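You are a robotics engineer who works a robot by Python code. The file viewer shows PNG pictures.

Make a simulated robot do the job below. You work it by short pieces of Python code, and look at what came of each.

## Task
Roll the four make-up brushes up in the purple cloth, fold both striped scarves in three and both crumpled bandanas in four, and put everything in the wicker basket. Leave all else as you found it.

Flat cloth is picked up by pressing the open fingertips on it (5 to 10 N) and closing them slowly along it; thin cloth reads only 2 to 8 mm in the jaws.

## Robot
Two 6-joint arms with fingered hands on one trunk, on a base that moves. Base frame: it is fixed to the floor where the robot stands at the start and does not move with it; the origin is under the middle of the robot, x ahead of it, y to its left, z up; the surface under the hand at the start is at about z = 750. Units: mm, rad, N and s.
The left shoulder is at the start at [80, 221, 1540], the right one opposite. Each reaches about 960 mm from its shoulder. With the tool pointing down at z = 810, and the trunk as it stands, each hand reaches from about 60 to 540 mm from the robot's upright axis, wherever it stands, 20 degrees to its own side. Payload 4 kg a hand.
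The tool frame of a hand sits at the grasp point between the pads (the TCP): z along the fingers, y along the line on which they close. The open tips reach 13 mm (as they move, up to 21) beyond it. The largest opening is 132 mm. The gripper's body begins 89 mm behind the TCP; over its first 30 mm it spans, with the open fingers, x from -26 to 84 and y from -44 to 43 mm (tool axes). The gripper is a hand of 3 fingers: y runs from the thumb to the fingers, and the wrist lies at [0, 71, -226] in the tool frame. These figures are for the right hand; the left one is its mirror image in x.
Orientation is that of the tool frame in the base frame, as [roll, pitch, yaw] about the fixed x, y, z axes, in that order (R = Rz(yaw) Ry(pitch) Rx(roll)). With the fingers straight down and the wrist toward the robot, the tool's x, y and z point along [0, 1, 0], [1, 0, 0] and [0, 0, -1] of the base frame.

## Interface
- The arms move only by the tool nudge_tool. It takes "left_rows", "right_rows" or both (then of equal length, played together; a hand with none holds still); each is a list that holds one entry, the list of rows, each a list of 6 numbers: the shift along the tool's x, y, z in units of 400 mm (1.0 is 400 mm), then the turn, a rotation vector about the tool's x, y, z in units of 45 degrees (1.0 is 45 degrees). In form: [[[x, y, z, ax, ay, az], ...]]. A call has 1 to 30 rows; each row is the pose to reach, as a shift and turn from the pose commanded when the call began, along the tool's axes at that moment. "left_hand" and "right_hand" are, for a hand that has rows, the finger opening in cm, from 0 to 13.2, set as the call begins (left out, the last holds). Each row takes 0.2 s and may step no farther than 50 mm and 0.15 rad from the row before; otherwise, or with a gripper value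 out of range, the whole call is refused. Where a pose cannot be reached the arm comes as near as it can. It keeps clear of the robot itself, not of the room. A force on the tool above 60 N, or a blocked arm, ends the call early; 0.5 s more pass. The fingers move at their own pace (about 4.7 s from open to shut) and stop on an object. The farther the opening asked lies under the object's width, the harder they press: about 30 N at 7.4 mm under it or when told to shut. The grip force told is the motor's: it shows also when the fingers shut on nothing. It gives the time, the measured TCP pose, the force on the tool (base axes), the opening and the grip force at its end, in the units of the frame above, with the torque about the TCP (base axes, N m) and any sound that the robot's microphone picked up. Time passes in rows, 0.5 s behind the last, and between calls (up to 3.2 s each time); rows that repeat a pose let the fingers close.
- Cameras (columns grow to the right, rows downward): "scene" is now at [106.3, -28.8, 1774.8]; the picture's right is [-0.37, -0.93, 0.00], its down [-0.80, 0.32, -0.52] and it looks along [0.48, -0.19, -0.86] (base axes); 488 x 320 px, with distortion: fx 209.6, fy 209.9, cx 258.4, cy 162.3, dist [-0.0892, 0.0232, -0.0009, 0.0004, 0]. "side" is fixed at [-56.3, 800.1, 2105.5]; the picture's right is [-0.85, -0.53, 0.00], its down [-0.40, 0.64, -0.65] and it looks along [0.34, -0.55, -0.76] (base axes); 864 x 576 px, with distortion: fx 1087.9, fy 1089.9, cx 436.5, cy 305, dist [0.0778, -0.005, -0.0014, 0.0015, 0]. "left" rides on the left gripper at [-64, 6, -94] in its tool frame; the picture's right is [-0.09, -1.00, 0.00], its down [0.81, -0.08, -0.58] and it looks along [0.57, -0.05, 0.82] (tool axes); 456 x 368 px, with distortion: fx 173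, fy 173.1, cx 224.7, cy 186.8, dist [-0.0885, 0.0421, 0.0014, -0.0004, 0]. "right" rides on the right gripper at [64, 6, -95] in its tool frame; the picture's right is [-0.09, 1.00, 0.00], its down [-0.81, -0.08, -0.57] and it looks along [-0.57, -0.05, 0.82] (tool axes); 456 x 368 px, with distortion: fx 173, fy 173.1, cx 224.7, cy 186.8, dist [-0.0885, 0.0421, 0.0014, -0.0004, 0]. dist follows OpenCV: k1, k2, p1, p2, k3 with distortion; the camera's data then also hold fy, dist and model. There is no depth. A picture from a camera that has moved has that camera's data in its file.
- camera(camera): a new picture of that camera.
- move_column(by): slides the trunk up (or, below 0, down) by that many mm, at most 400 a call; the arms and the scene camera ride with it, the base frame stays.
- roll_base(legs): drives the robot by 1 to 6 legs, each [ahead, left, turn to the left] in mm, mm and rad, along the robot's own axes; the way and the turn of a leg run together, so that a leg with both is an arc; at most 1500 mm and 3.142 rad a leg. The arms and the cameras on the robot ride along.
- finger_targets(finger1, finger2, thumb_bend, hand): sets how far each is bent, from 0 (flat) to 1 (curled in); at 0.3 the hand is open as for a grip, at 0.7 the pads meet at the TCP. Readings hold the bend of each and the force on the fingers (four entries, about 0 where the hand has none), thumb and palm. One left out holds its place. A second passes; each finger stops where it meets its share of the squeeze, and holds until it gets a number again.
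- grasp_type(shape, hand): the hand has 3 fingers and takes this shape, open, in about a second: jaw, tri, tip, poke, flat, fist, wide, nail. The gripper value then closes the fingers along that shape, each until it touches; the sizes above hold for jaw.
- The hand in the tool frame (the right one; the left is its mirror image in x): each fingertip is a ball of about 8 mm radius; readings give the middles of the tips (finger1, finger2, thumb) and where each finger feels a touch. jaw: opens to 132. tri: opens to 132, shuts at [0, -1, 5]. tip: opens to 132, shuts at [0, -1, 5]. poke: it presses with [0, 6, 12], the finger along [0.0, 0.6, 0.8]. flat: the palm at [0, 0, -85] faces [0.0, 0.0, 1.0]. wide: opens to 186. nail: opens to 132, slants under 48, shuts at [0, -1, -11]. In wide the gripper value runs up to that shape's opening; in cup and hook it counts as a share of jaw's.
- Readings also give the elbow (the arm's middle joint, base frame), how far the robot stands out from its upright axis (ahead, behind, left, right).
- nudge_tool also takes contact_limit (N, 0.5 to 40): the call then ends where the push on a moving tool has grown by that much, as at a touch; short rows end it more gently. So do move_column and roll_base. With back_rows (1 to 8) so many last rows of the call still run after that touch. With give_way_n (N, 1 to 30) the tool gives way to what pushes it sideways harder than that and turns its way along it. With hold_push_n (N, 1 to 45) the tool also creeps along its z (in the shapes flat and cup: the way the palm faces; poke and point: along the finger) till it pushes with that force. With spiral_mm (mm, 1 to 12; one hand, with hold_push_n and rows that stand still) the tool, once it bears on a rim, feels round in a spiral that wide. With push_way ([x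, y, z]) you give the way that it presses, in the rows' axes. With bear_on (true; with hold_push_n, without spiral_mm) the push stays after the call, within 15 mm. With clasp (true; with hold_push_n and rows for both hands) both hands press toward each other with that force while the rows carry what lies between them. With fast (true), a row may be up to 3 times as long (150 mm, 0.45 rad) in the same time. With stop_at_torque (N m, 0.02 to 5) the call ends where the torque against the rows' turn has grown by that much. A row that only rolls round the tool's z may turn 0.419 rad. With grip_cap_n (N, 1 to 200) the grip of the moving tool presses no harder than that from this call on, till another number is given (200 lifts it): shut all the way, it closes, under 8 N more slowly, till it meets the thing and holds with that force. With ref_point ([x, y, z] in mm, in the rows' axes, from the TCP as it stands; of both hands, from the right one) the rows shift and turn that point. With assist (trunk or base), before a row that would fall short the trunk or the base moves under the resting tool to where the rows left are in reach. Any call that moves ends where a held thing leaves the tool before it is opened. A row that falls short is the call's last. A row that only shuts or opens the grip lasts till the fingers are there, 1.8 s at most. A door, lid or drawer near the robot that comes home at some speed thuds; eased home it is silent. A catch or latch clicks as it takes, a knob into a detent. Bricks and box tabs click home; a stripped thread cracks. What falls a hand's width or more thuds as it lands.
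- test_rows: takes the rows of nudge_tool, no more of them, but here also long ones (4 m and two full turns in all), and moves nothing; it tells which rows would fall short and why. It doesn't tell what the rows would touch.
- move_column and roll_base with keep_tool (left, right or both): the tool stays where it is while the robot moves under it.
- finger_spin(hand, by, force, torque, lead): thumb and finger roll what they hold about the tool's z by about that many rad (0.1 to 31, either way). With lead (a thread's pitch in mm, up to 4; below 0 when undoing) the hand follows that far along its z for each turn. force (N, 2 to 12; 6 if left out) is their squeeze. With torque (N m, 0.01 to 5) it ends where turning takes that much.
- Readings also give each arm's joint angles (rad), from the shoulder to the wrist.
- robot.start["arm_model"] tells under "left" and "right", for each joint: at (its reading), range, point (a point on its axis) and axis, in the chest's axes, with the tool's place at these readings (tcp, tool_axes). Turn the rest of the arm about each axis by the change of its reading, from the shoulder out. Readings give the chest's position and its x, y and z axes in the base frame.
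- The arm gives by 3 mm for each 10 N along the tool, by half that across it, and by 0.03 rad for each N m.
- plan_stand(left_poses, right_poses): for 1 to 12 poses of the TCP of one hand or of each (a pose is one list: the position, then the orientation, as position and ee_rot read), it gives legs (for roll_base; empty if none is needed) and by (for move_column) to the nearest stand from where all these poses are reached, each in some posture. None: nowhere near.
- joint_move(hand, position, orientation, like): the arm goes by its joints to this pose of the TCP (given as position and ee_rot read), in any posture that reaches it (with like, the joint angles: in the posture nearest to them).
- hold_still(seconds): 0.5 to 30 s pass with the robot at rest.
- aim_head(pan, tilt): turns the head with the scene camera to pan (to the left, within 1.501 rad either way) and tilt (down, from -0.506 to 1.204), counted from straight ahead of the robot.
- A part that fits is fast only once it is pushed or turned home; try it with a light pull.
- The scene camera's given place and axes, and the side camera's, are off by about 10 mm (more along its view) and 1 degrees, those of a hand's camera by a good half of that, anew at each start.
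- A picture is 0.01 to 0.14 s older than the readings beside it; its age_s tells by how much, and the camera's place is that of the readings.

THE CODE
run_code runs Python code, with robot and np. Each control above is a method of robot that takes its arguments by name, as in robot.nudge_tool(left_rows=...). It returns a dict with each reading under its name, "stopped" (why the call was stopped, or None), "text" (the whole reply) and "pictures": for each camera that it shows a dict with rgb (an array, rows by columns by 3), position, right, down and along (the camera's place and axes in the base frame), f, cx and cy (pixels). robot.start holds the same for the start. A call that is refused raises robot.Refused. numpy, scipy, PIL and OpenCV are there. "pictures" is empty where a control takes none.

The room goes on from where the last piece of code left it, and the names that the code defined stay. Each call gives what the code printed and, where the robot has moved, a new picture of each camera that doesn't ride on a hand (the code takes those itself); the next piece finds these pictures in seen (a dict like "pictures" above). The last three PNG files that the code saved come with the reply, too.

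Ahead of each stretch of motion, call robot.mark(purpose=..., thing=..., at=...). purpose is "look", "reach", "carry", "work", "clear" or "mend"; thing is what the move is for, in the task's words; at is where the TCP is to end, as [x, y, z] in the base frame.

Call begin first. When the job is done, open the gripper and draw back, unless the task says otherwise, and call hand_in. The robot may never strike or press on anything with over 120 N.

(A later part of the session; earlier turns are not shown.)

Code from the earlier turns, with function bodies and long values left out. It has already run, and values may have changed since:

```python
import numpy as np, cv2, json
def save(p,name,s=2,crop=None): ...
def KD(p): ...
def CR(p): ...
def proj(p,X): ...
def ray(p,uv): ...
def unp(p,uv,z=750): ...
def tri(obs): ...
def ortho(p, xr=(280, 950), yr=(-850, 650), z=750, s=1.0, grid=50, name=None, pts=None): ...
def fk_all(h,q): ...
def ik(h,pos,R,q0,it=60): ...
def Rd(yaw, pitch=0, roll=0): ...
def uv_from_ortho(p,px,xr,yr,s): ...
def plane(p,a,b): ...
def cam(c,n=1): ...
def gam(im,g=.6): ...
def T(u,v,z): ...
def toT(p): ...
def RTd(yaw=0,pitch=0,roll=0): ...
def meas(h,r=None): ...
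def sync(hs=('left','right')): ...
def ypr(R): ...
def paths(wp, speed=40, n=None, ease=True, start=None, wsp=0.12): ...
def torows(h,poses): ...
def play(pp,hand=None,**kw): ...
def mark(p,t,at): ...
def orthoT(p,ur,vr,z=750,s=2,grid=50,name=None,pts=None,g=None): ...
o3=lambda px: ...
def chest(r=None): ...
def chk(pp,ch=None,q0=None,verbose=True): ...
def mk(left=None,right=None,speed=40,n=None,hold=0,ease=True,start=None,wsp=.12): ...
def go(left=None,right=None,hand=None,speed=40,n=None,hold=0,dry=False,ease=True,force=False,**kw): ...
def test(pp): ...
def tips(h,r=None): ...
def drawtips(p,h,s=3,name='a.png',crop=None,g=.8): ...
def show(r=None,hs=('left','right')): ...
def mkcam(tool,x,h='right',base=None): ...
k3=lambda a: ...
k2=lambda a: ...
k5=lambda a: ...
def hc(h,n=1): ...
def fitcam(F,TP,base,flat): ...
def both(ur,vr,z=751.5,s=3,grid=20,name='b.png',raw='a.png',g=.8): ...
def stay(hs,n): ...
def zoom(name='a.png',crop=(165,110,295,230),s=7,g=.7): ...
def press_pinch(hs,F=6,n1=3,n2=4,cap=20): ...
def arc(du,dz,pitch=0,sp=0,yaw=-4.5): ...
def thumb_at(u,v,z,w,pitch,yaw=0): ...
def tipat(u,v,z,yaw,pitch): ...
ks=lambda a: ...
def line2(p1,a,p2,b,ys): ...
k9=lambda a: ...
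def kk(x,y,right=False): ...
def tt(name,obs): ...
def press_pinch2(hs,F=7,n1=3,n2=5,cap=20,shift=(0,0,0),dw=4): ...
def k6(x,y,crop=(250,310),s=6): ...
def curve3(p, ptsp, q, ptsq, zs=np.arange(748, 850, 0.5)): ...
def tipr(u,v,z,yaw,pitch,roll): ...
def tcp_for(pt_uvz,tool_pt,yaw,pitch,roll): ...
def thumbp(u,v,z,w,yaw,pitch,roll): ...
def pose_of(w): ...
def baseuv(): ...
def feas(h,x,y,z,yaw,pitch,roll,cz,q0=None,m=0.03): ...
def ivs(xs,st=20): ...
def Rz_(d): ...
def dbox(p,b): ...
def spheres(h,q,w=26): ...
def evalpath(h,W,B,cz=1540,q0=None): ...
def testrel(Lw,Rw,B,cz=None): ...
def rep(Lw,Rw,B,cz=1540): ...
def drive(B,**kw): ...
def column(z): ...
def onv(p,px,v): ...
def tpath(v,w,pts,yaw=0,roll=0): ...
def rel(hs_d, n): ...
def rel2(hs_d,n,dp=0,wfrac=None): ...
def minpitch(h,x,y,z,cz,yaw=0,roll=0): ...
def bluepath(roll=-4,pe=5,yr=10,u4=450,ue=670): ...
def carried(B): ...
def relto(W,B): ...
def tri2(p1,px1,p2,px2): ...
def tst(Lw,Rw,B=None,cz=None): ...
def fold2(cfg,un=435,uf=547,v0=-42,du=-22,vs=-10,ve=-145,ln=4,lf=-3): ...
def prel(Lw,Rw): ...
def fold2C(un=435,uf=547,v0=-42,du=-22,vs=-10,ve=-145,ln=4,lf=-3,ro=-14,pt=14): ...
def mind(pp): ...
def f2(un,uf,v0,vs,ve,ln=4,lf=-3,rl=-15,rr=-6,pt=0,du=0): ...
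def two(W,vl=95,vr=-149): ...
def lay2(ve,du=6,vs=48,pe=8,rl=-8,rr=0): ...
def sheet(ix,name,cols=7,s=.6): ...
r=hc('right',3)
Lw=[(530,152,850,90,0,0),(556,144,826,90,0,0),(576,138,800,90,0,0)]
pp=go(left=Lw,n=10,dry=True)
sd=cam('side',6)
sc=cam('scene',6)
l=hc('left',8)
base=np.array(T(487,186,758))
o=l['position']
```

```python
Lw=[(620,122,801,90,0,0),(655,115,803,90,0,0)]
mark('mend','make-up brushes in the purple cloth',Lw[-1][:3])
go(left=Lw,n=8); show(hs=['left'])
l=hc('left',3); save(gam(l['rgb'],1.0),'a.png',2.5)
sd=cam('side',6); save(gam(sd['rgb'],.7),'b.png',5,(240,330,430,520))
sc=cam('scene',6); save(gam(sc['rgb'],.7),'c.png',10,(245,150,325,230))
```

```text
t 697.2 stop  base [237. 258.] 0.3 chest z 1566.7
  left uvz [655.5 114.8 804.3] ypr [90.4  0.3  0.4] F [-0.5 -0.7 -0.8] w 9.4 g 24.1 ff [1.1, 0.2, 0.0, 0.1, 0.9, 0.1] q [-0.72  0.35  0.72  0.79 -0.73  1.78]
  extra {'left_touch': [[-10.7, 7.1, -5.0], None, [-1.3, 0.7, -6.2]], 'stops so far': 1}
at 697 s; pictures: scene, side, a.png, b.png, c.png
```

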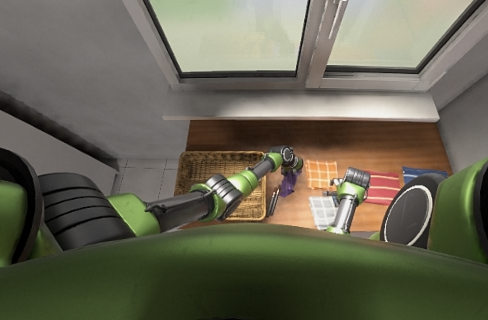

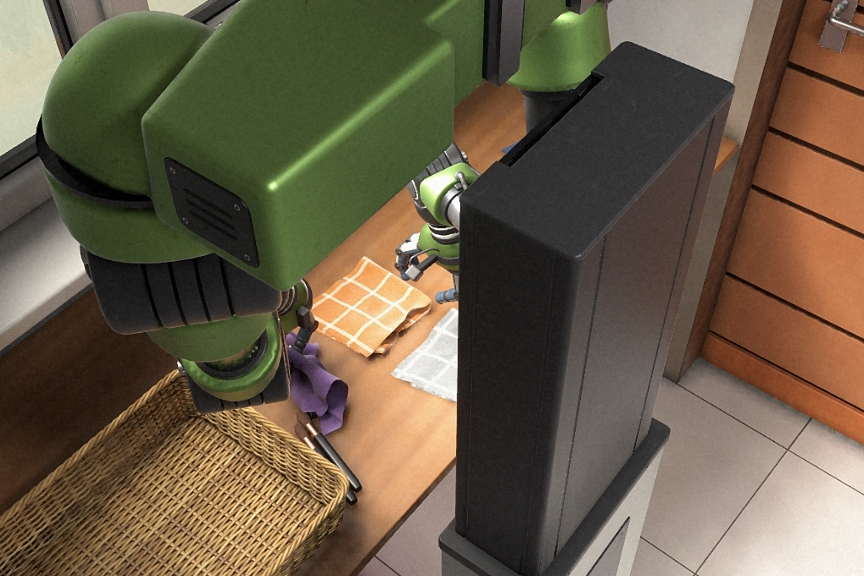

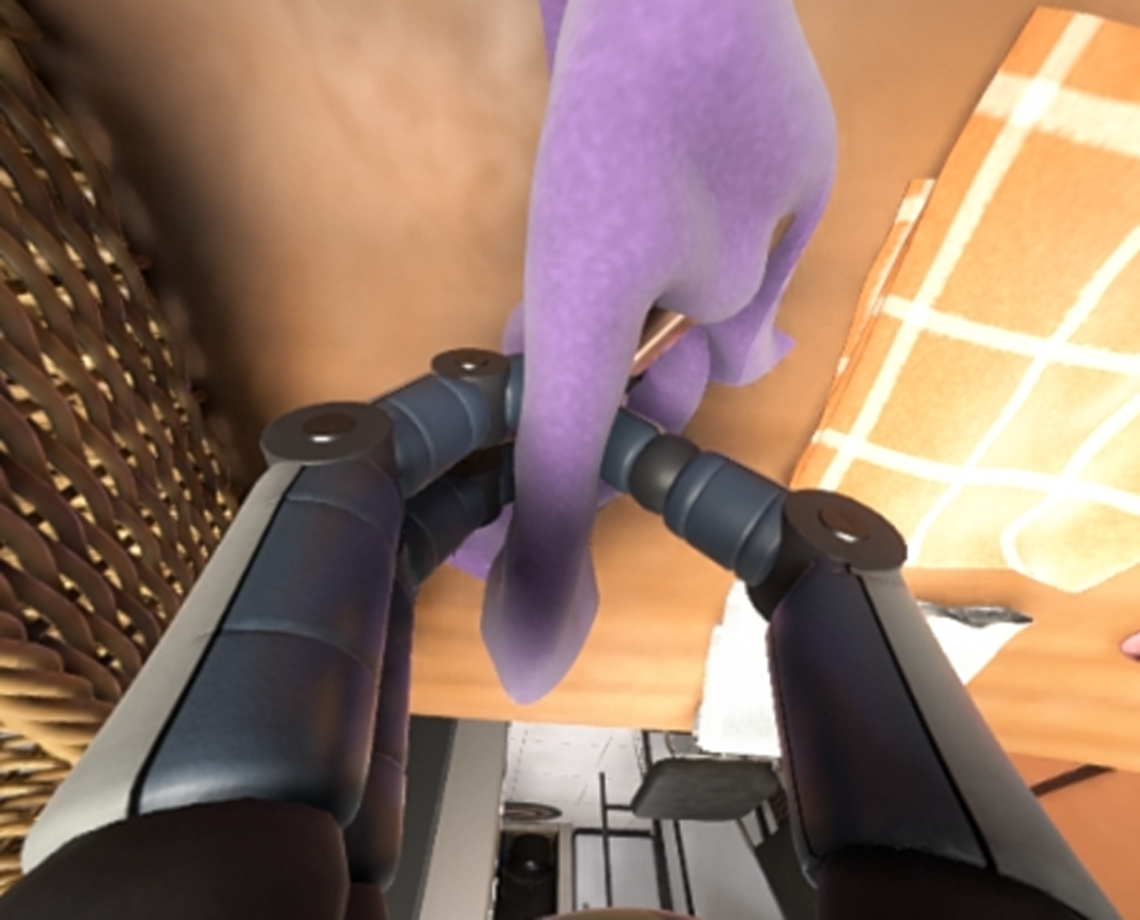

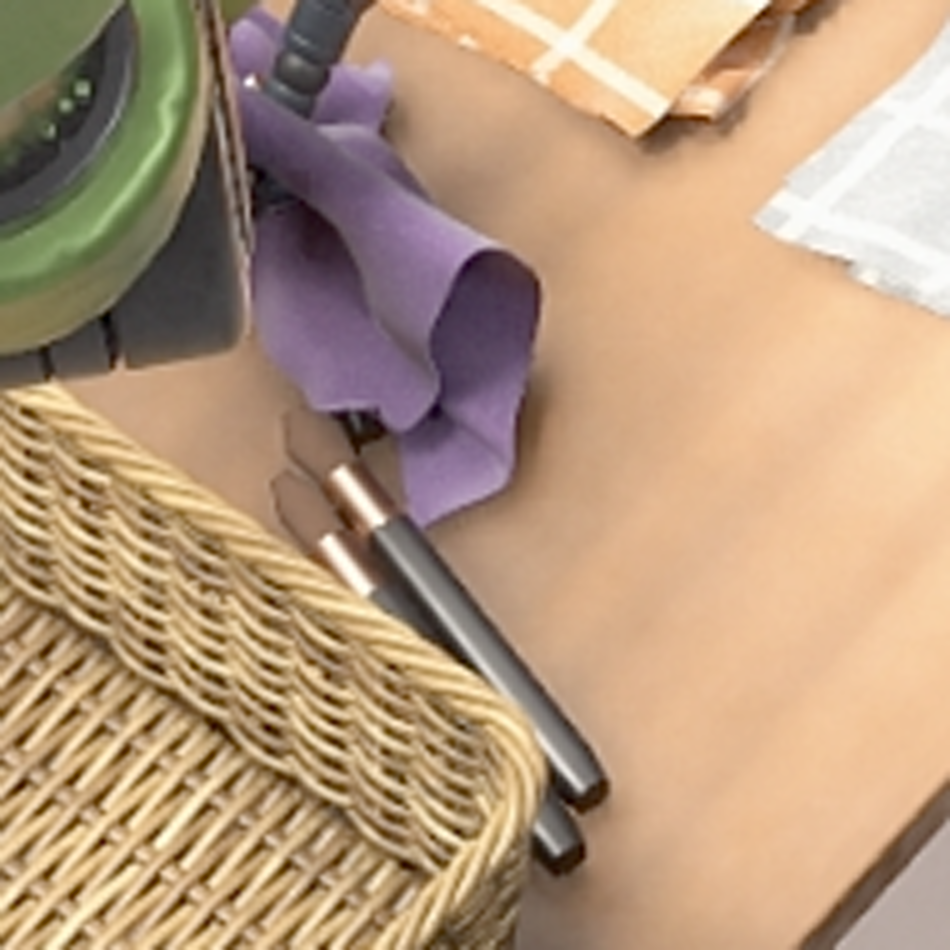

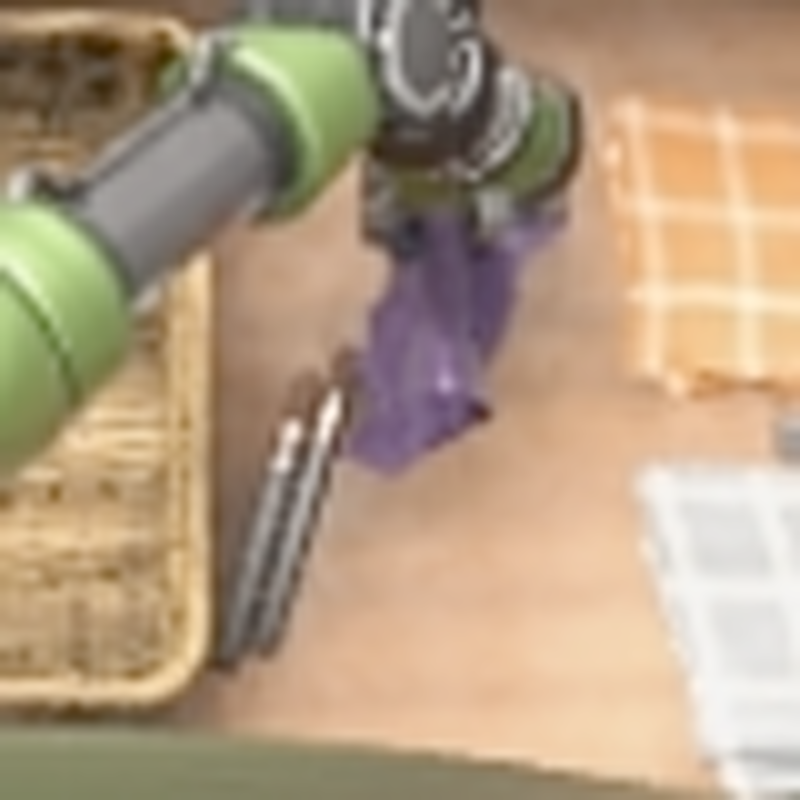

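```python
B=(318,-15,0)
Lh=[(655,115,804,90,0,0)]
Rw=[(539,-69,890,0,22,0),(488,-112,800,0,3,0),(488,-112,768,0,1,0),(488,-160,768,0,1,0),(520,-150,810,0,5,0),(660,-100,810,0,5,0),(660,-100,768,0,1,0),(660,-150,768,0,1,0)]
print(tst(Lh*len(Rw),Rw,B)); rep(Lh,Rw,B,1566.7)
Lw=[(655,115,804,90,0,0),(680,115,850,70,4,0),(720,115,882,30,12,0),(770,115,882,0,18,0),(700,115,825,0,20,0),(640,115,790,0,25,0)]
print(tst(Lw,[(600,-250,850,0,15,0)]*len(Lw),B)); rep(Lw,None,B,1566.7)
r=hc('right',3); orthoT(r,(360,780),(-260,60),756,2.2,20,name='a.png',g=1.0)
```

```text
['every row is in reach']
  left ok 1 mg [0.78] clear []
  right ok 11111111 mg [0.39, 0.34, 0.39, 0.35, 0.27, 0.21, 0.32, 0.29] clear []
['every row is in reach']
  left ok 111111 mg [0.78, 0.5, 0.2, 0.17, 0.38, 0.6] clear [(49, 'pipf2')]
at 697 s; pictures: scene, side, a.png
```

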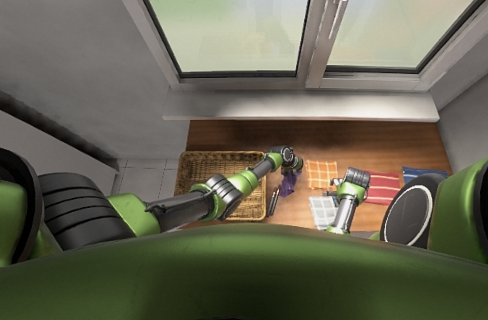

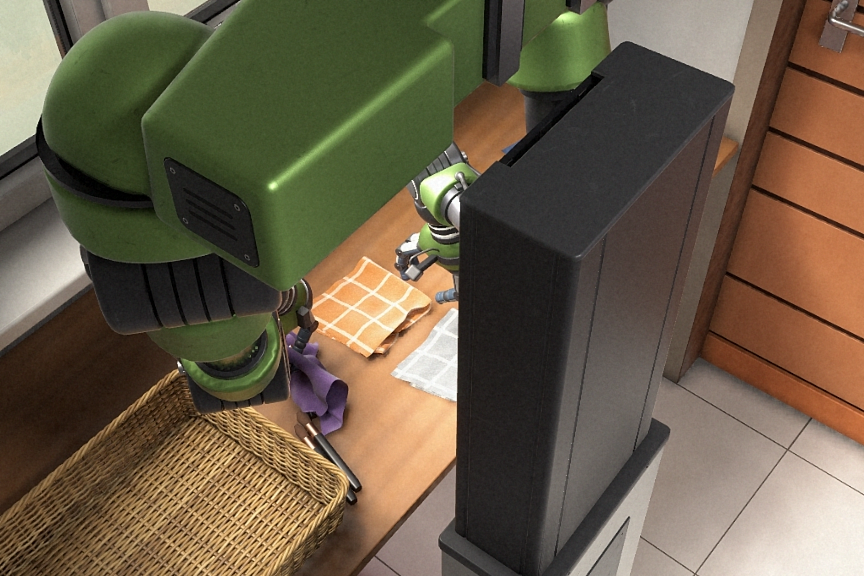

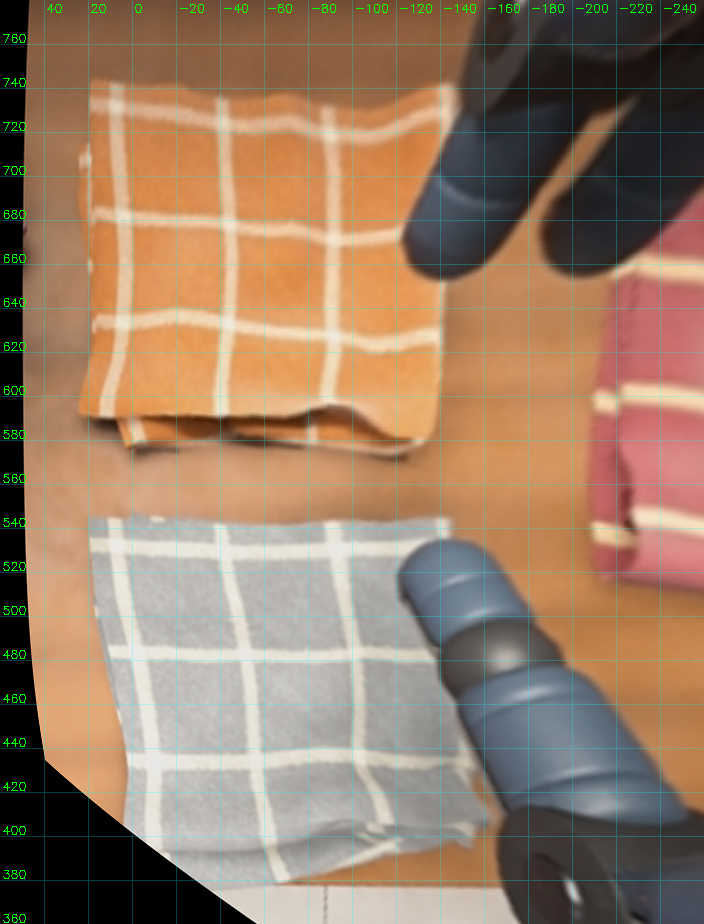

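```python
mark('mend','orange bandana',(662,-102,768))
r=drive(B,keep_tool='both'); print(r['stopped']); show()
Rw=[(610,-90,835,0,11,0),(660,-102,790,0,3,0),(662,-102,772,0,1,0)]
go(right=Rw,hand={'right':63},n=8)
play(stay(['right'],4),hold_push_n=3); show(hs=['right'])
r=hc('right',2); save(gam(r['rgb'],1.0),'a.png',2)
l=hc('left',2); save(gam(l['rgb'],1.0),'b.png',2)
```

```text
None
t 698.6 stop  base [243. 242.] 0.4 chest z 1566.7
  left uvz [655.2 116.7 804.6] ypr [90.5  0.3  0.3] F [-0.2 -1.1 -0.8] w 9.4 g 25.6 ff [1.1, 0.2, 0.1, 0.0, 0.8, 0.1] q [-0.7   0.29  0.81  0.77 -0.77  1.8 ]
  right uvz [538.9 -65.6 890.7] ypr [-0.1 21.8 -0.8] F [-0.1  0.3  0.8] w 44.7 g 0.1 ff [0.0, 0.0, 0.0, 0.0, 0.0, 0.0] q [ 0.41 -0.42  1.86 -0.14 -1.72 -0.41]
  extra {'left_touch': [[-11.1, 5.8, -4.3], None, [-1.4, 1.0, -6.9]], 'stops so far': 1, 'cut short': 'leg 1'}
t 702.5 stop  base [243. 242.] 0.4 chest z 1566.7
  right uvz [ 662.2 -101.9  769. ] ypr [-0.1  1.1  0.1] F [-0.6  0.1  0.4] w 62.8 g 0.0 ff [0.0, 0.0, 0.0, 0.0, 0.0, 0.0] q [ 0.3   0.36  0.58 -0.18 -1.6  -0.24]
  extra {'left_mean force': [-0.87, -0.14, -0.84], 'left_touch': [[-10.6, 6.0, -5.3], None, [-2.8, 2.2, -6.0]], 'right_mean force': [-0.52, 0.08, 0.41], 'stops so far': 1}
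at 703 s; pictures: scene, side, a.png, b.png
```

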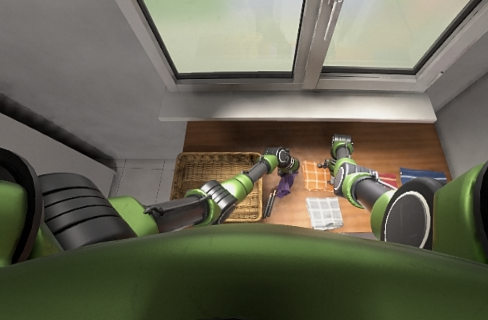

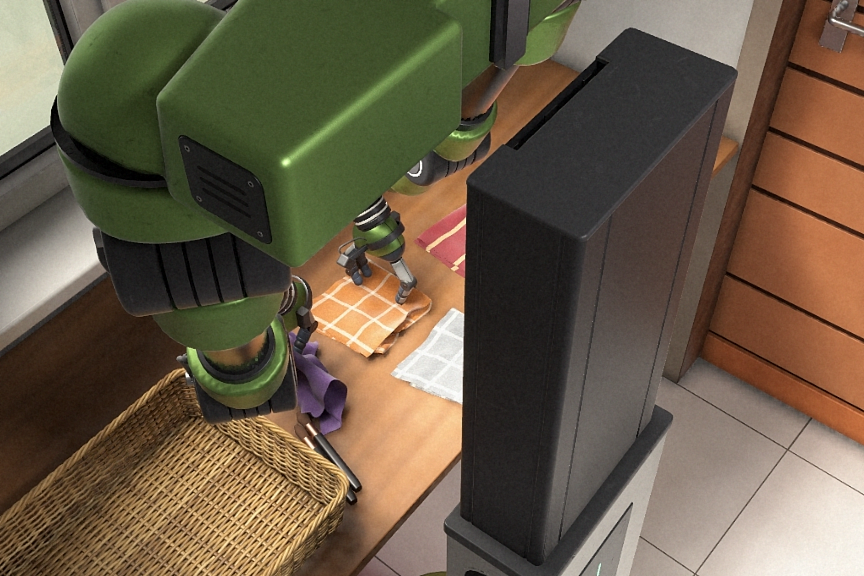

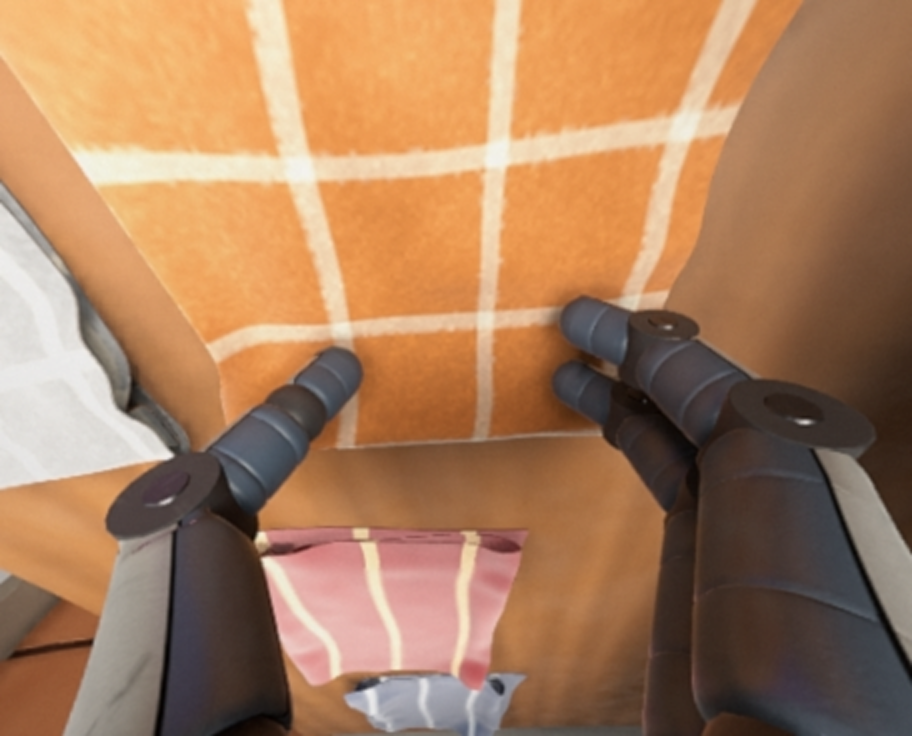

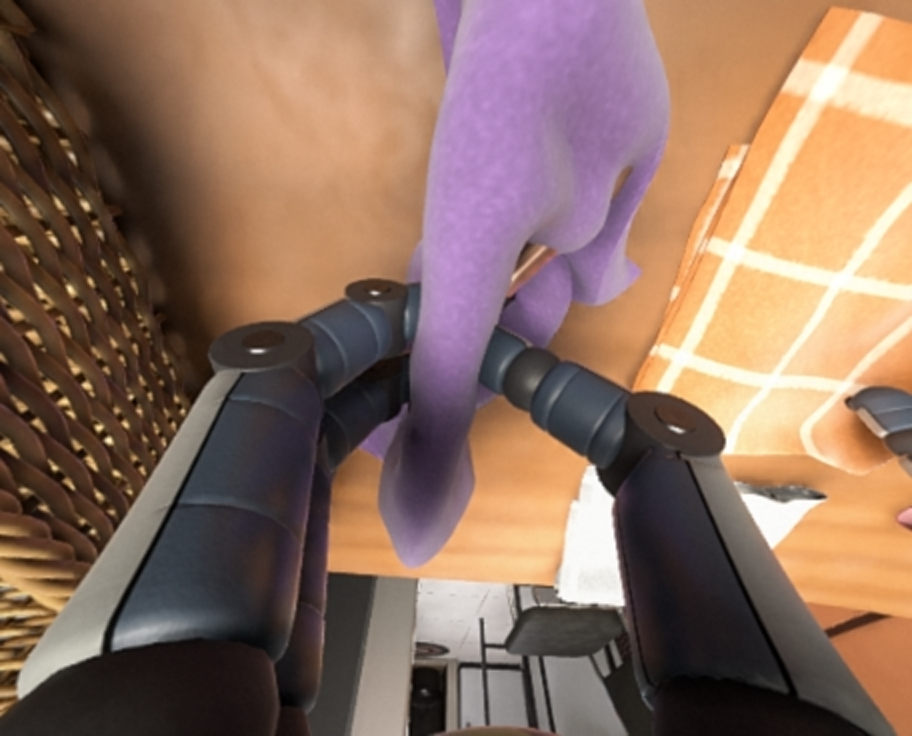

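```python
play(stay(['right'],4),hold_push_n=4); show(hs=['right'])
z=toT(meas('right')[0])[2]
pp=go(right=[(662,-153,z-.6,0,1,0)],n=7,dry=True); test(pp)
play(pp); show(hs=['right'])
r=hc('right',2); orthoT(r,(540,780),(-260,20),756,3,20,name='a.png',g=1.0)
```

```text
t 705.4 stop  base [243. 242.] 0.4 chest z 1566.7
  right uvz [ 662.7 -102.6  765.7] ypr [-0.1  0.9  0.1] F [-0.9 -0.1  5.6] w 63.2 g 0.0 ff [0.0, 0.1, 0.0, 0.0, 0.1, 0.0] q [ 0.3   0.39  0.52 -0.18 -1.57 -0.23]
  extra {'left_mean force': [-0.92, -0.06, -0.87], 'left_touch': [[-10.8, 5.9, -4.4], None, [-1.2, 2.0, -4.7]], 'right_mean force': [-0.88, -0.31, 2.12], 'stops so far': 1}
 chk right 7 rows; bad [(4, 2, np.float64(0.0)), (5, 4, np.float64(0.0)), (6, 5, np.float64(0.0))] margin(rad,joint,row) (0.07, 3.0, 6.0) maxdq 0.13
test 7 rows: ['every row is in reach']
t 707.8 stop  base [243. 242.] 0.4 chest z 1565.6
  right uvz [ 661.7 -152.1  765.8] ypr [-0.1  1.1  0.1] F [-0.3  1.7  4.8] w 63.2 g 0.1 ff [0.0, 0.0, 0.1, 0.0, 0.0, 0.0] q [ 0.41  0.59  0.14 -0.26 -1.37 -0.27]
  extra {'left_touch': [[-10.9, 6.5, -5.0], None, [-2.2, 2.3, -5.1]], 'stops so far': 1}
at 708 s; pictures: scene, side, a.png
```

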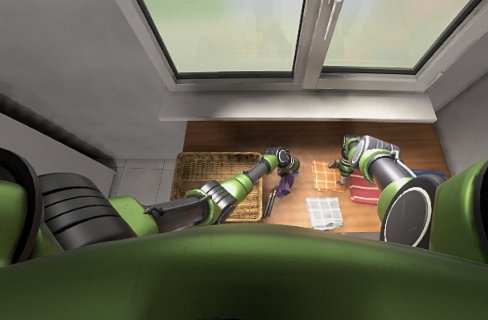

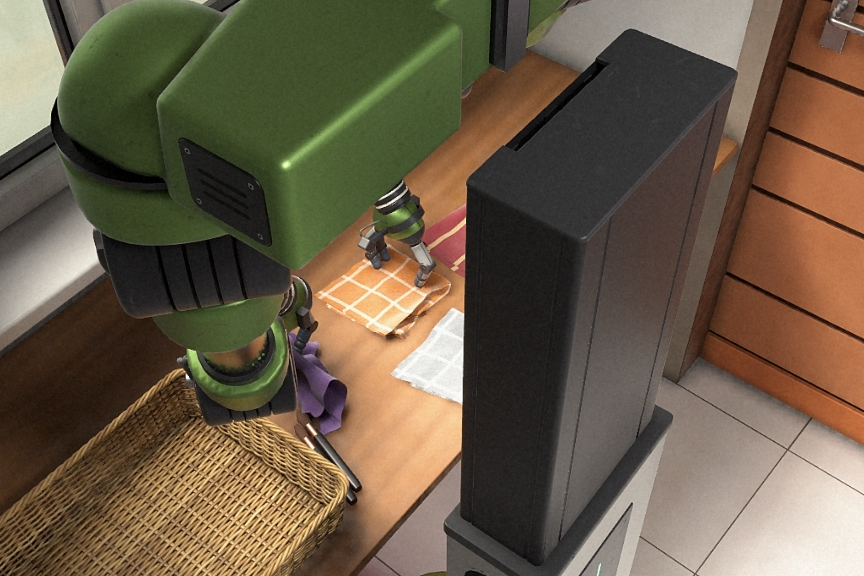

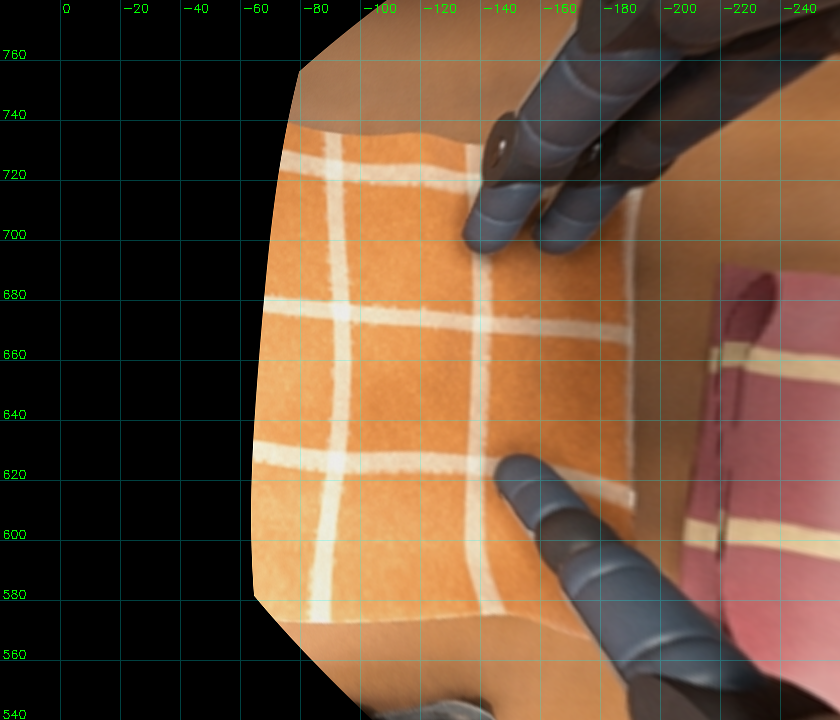

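```python
mark('clear','orange bandana',(620,-60,860))
go(right=[(660,-152,795,0,4,0),(630,-100,840,0,12,0),(600,-40,865,0,17,0)],hand={'right':30},n=7)
mark('mend','make-up brushes in the purple cloth',(655,115,804))
r=drive(B,keep_tool='left'); print(r['stopped']); print(r['text'][-400:]); show()
l=hc('left',2); save(gam(l['rgb'],1.0),'b.png',2)
```

```text
chk right 7 rows; bad [(0, 1075, np.float64(2.06)), (1, 1107, np.float64(1.84)), (2, 1173, np.float64(2.28)), (3, 1083, np.float64(2.51)), (4, 1009, np.float64(2.37)), (5, 1049, np.float64(2.11))] margin(rad,joint,row) (0.0, 2.0, 0.0) maxdq 0.55
Traceback (most recent call last):
  File "code279", line 2, in <module>
    go(right=[(660,-152,795,0,4,0),(630,-100,840,0,12,0),(600,-40,865,0,17,0)],hand={'right':30},n=7)
    ~~^^^^^^^^^^^^^^^^^^^^^^^^^^^^^^^^^^^^^^^^^^^^^^^^^^^^^^^^^^^^^^^^^^^^^^^^^^^^^^^^^^^^^^^^^^^^^^^
  File "code11", line 26, in go
    chk(pp);raise RuntimeError('out of reach')
            ^^^^^^^^^^^^^^^^^^^^^^^^^^^^^^^^^^
RuntimeError: out of reach
at 708 s; pictures: none, as the robot has not moved
```

```python
pp=mk(None,[(659,-151,795,0,4,0),(630,-100,840,0,12,0),(600,-40,865,0,17,0)],40,8)
rr=test(pp)
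if 'every' in rr['text']:
    play(pp,hand={'right':30}); show(hs=['right'])
    mark('mend','make-up brushes in the purple cloth',(655,115,804))
    r=drive(B,keep_tool='left'); print(r['stopped']); print(r['text'][-300:]); show()
l=hc('left',2); save(gam(l['rgb'],1.0),'b.png',2)
```

```text
test 8 rows: ['every row is in reach']
t 710.4 stop  base [243. 242.] 0.4 chest z 1566.5
  right uvz [599.2 -40.1 863.6] ypr [-0.  16.8  0.1] F [-0.1 -0.2  0.9] w 28.6 g 0.1 ff [0.1, 0.0, 0.0, 0.0, 0.0, 0.0] q [ 0.22 -0.23  1.64 -0.09 -1.8  -0.22]
  extra {'left_touch': [[-10.7, 6.3, -5.3], None, [-2.4, 1.6, -5.4]], 'stops so far': 1}
None
k travel left (down, up): [-819.0, 21.0]
robot x, y, heading: [313.5, -46.7, -0.094]
stands out: [430.0, 290.0, 300.0, 330.0]
chest position: [314.2, -47.3, 1566.5]
chest axes: [[0.9955, -0.0943, -0.0009], [0.0943, 0.9955, 0.0003], [0.0009, -0.0004, 1.0]]
head pan, tilt: [0.0, 1.199]
stops so far: 1
t 716.3 stop  base [317. -16.] 0.2 chest z 1566.5
  left uvz [654.6 113.1 804.3] ypr [90.2  0.3  0.3] F [-0.5 -0.7 -0.1] w 9.2 g 25.5 ff [0.9, 0.2, 0.0, 0.1, 0.7, 0.0] q [-0.09 -0.22  1.41  0.74 -1.22  1.38]
  right uvz [ 672.1 -299.   864. ] ypr [-0.1 16.8  0.1] F [-0.1 -0.   1.1] w 28.6 g 0.1 ff [0.0, 0.0, 0.0, 0.0, 0.0, 0.0] q [ 0.22 -0.23  1.64 -0.09 -1.8  -0.22]
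  extra {'left_touch': [[-11.5, 6.2, -3.6], None, [-3.0, 2.4, -4.8]], 'stops so far': 1}
at 716 s; pictures: scene, side, b.png
```

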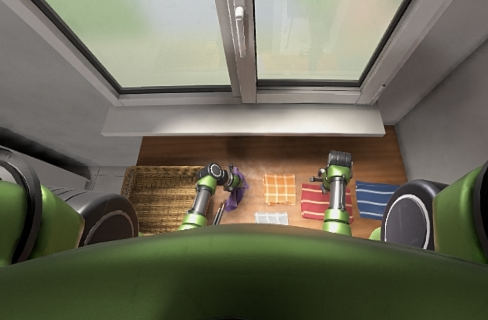

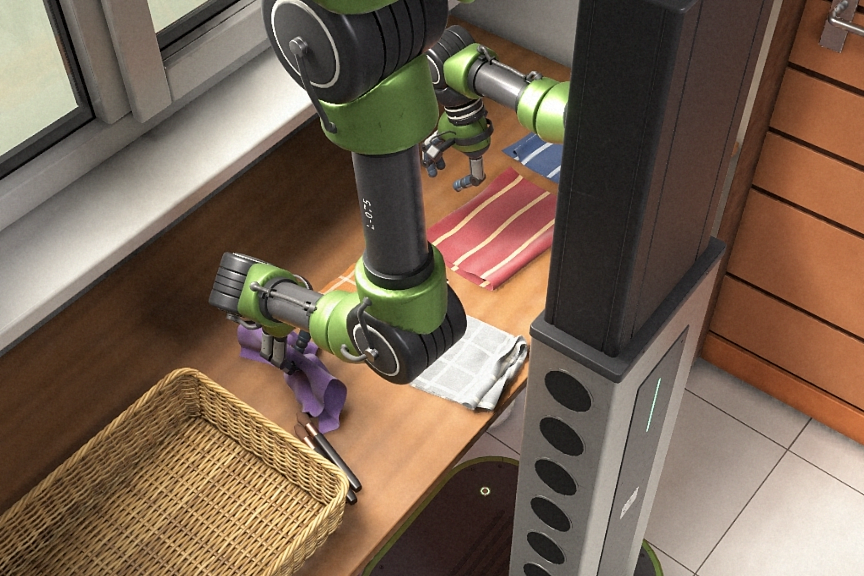

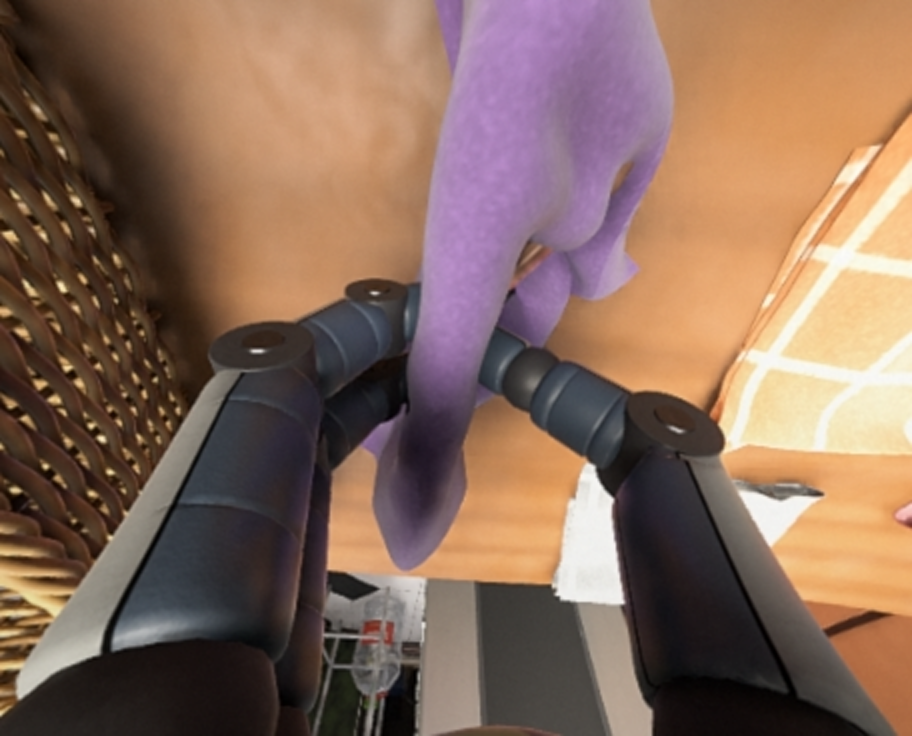

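```python
Lw=[(660,115,850,84,1,0),(685,115,888,55,8,0),(730,115,898,20,16,0),(760,115,898,0,20,0)]
pp=go(left=Lw,n=16,dry=True); rr=test(pp)
mark('mend','purple cloth',Lw[-1][:3])
if 'every' in rr['text']: play(pp)
show(hs=['left'])
l=hc('left',3); save(gam(l['rgb'],1.0),'a.png',2.5)
sd=cam('side',6); save(gam(sd['rgb'],.7),'b.png',4,(160,220,430,520))
sc=cam('scene',6); save(gam(sc['rgb'],.7),'c.png',10,(195,135,285,230))
```

```text
chk left 16 rows; bad [] margin(rad,joint,row) (0.15, 5.0, 13.0) maxdq 0.11
test 16 rows: ['every row is in reach']
t 723.6 stop  base [316. -16.] 0.2 chest z 1566.5
  left uvz [760.3 114.9 897.9] ypr [ 0.3 19.8  0.2] F [-1.1 -0.4  0.3] w 9.0 g 24.9 ff [1.1, 0.2, 0.1, 0.1, 0.0, 0.0] q [-0.25 -0.03  1.55  0.09 -1.86  0.26]
  extra {'left_touch': [[-9.5, 5.5, -4.2], None, None], 'stops so far': 1}
at 726 s; pictures: scene, side, a.png, b.png, c.png
```

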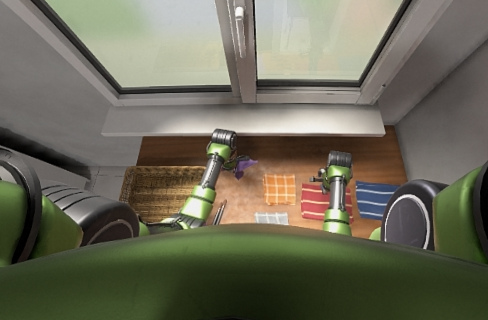

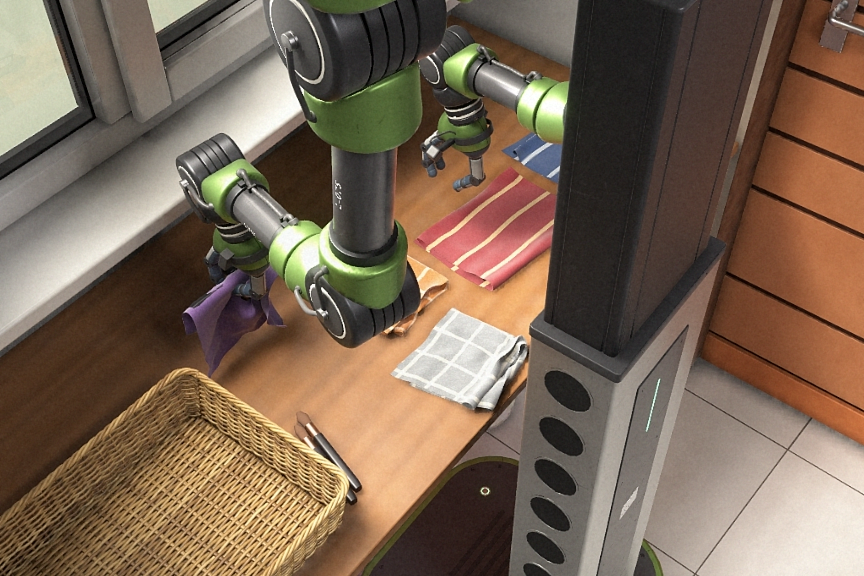

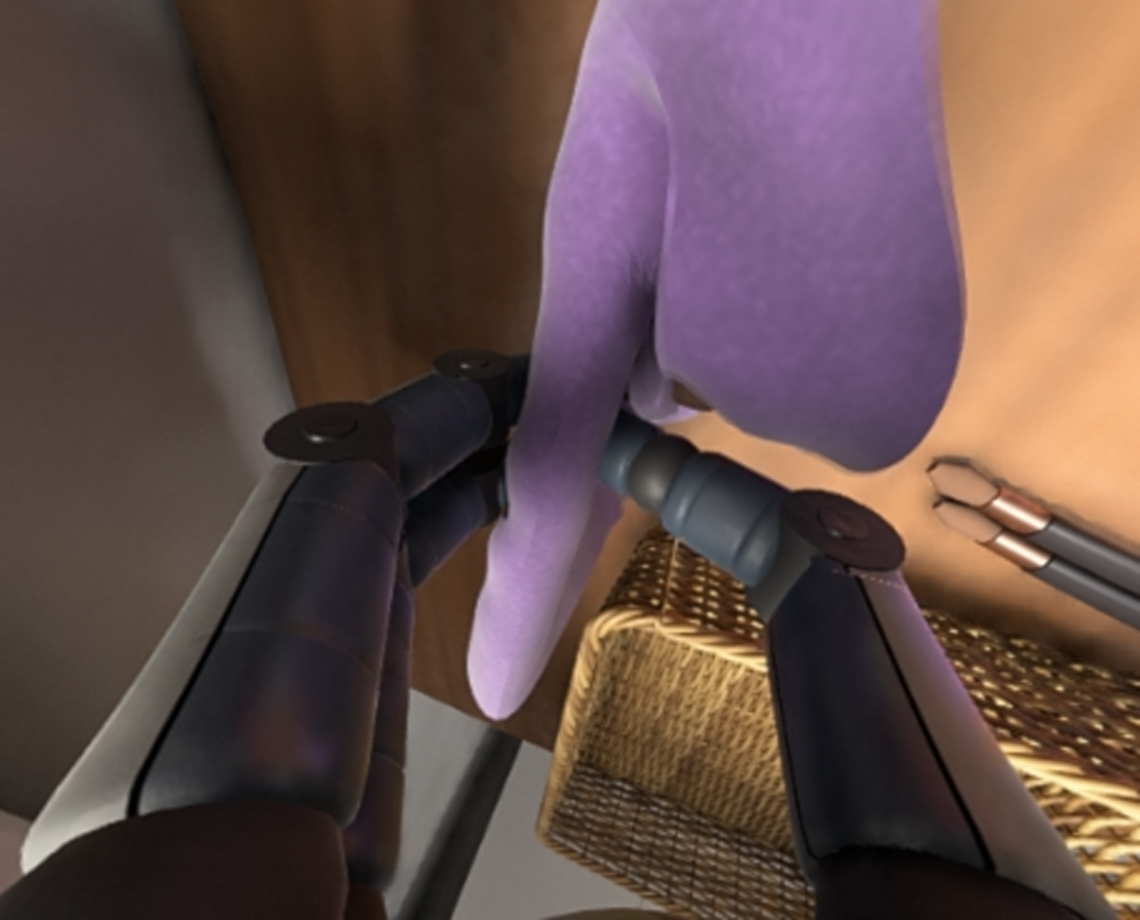

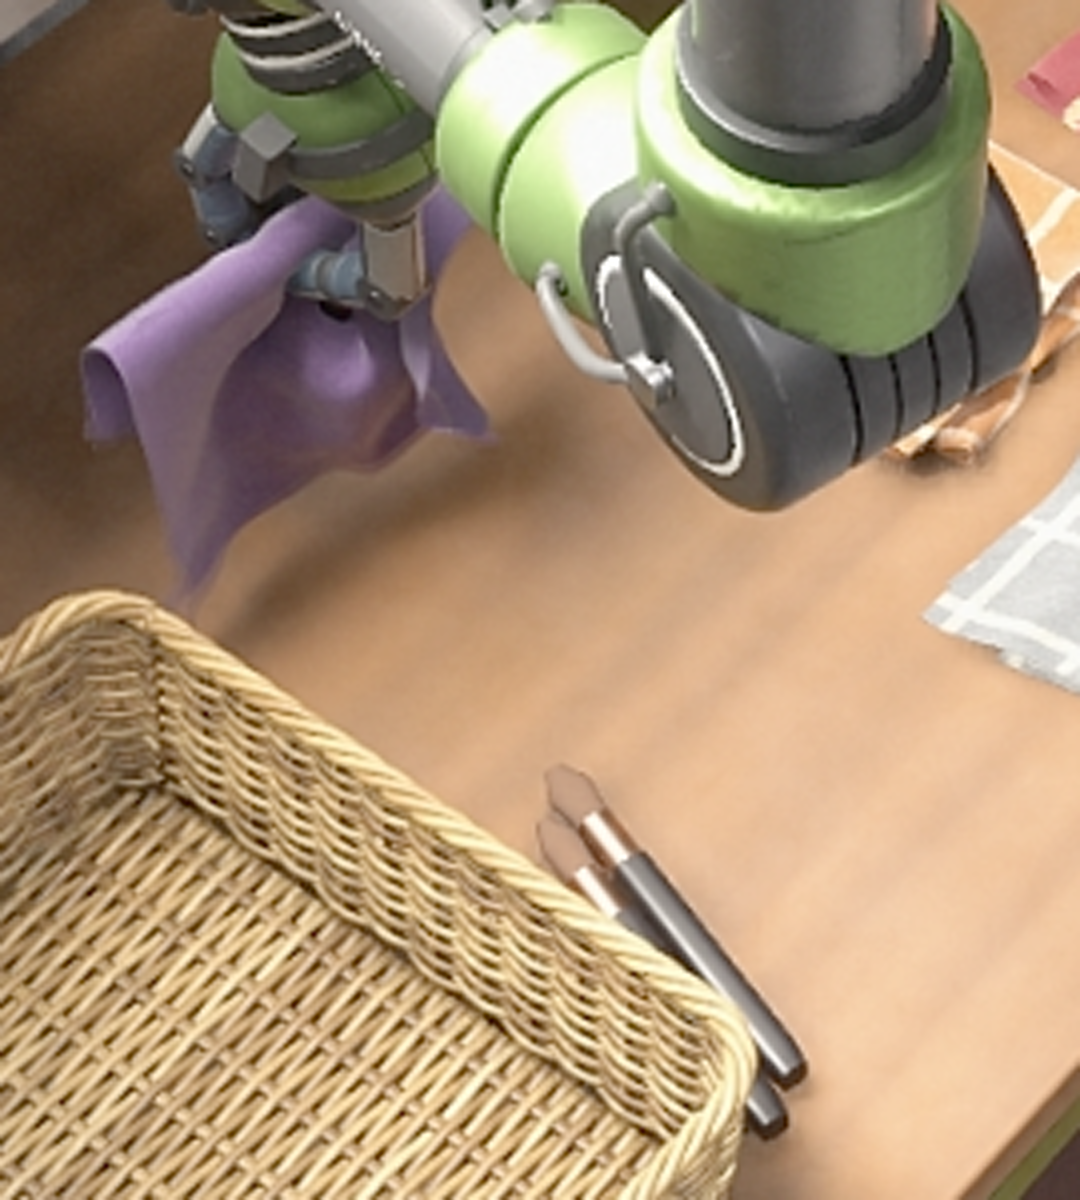

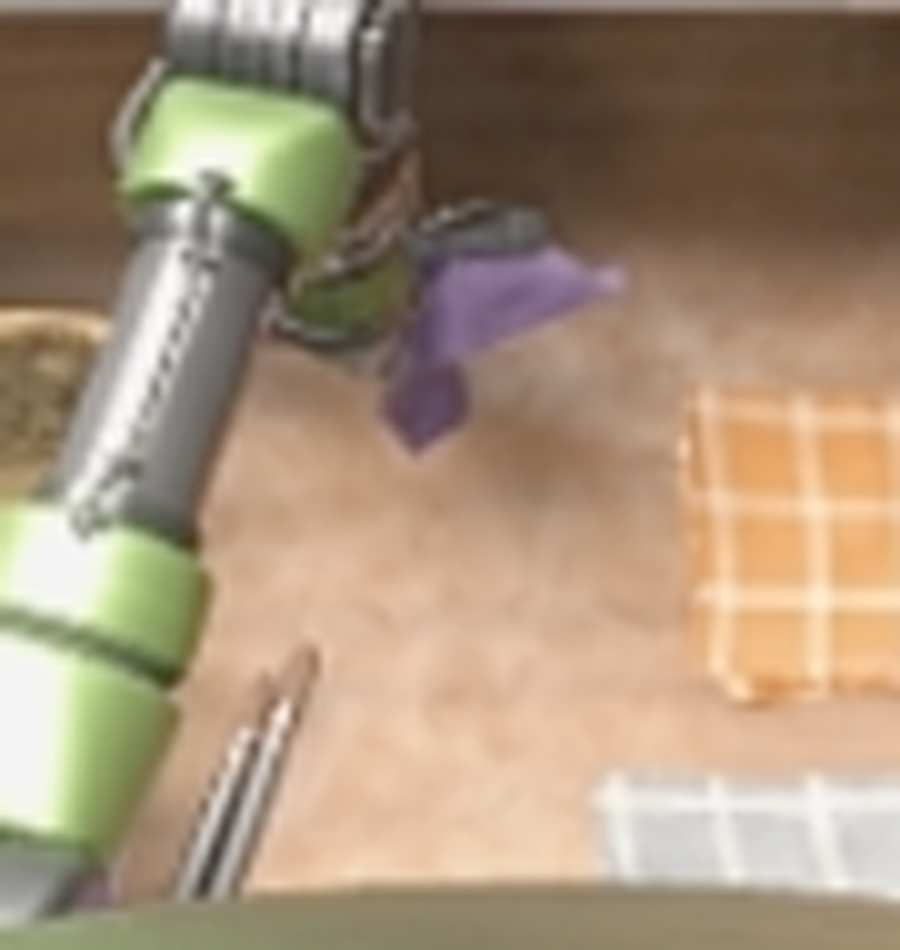

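```python
Lw=[(748,115,872,0,21,0),(715,115,843,0,23,0),(670,115,812,0,25,0),(640,115,796,0,26,0)]
pp=go(left=Lw,n=14,dry=True); rr=test(pp)
mark('mend','purple cloth',Lw[-1][:3])
if 'every' in rr['text']: play(pp)
show(hs=['left'])
l=hc('left',3); save(gam(l['rgb'],.9),'a.png',2.5)
sd=cam('side',6); save(gam(sd['rgb'],.7),'b.png',4,(160,240,430,520))
sc=cam('scene',6); save(gam(sc['rgb'],.7),'c.png',10,(195,135,285,230))
```

```text
chk left 14 rows; bad [] margin(rad,joint,row) (0.17, 5.0, 0.0) maxdq 0.04
test 14 rows: ['every row is in reach']
t 732.4 stop  base [316. -16.] 0.2 chest z 1566.5
  left uvz [639.6 114.4 796.4] ypr [ 0.1 25.8  0.2] F [-0.7 -0.6  1.4] w 3.8 g 25.2 ff [0.0, 0.1, 0.0, 0.0, 0.0, 0.0] q [-0.41 -0.3   1.48  0.1  -1.4   0.39]
  extra {'stops so far': 1}
at 733 s; pictures: scene, side, a.png, b.png, c.png
```

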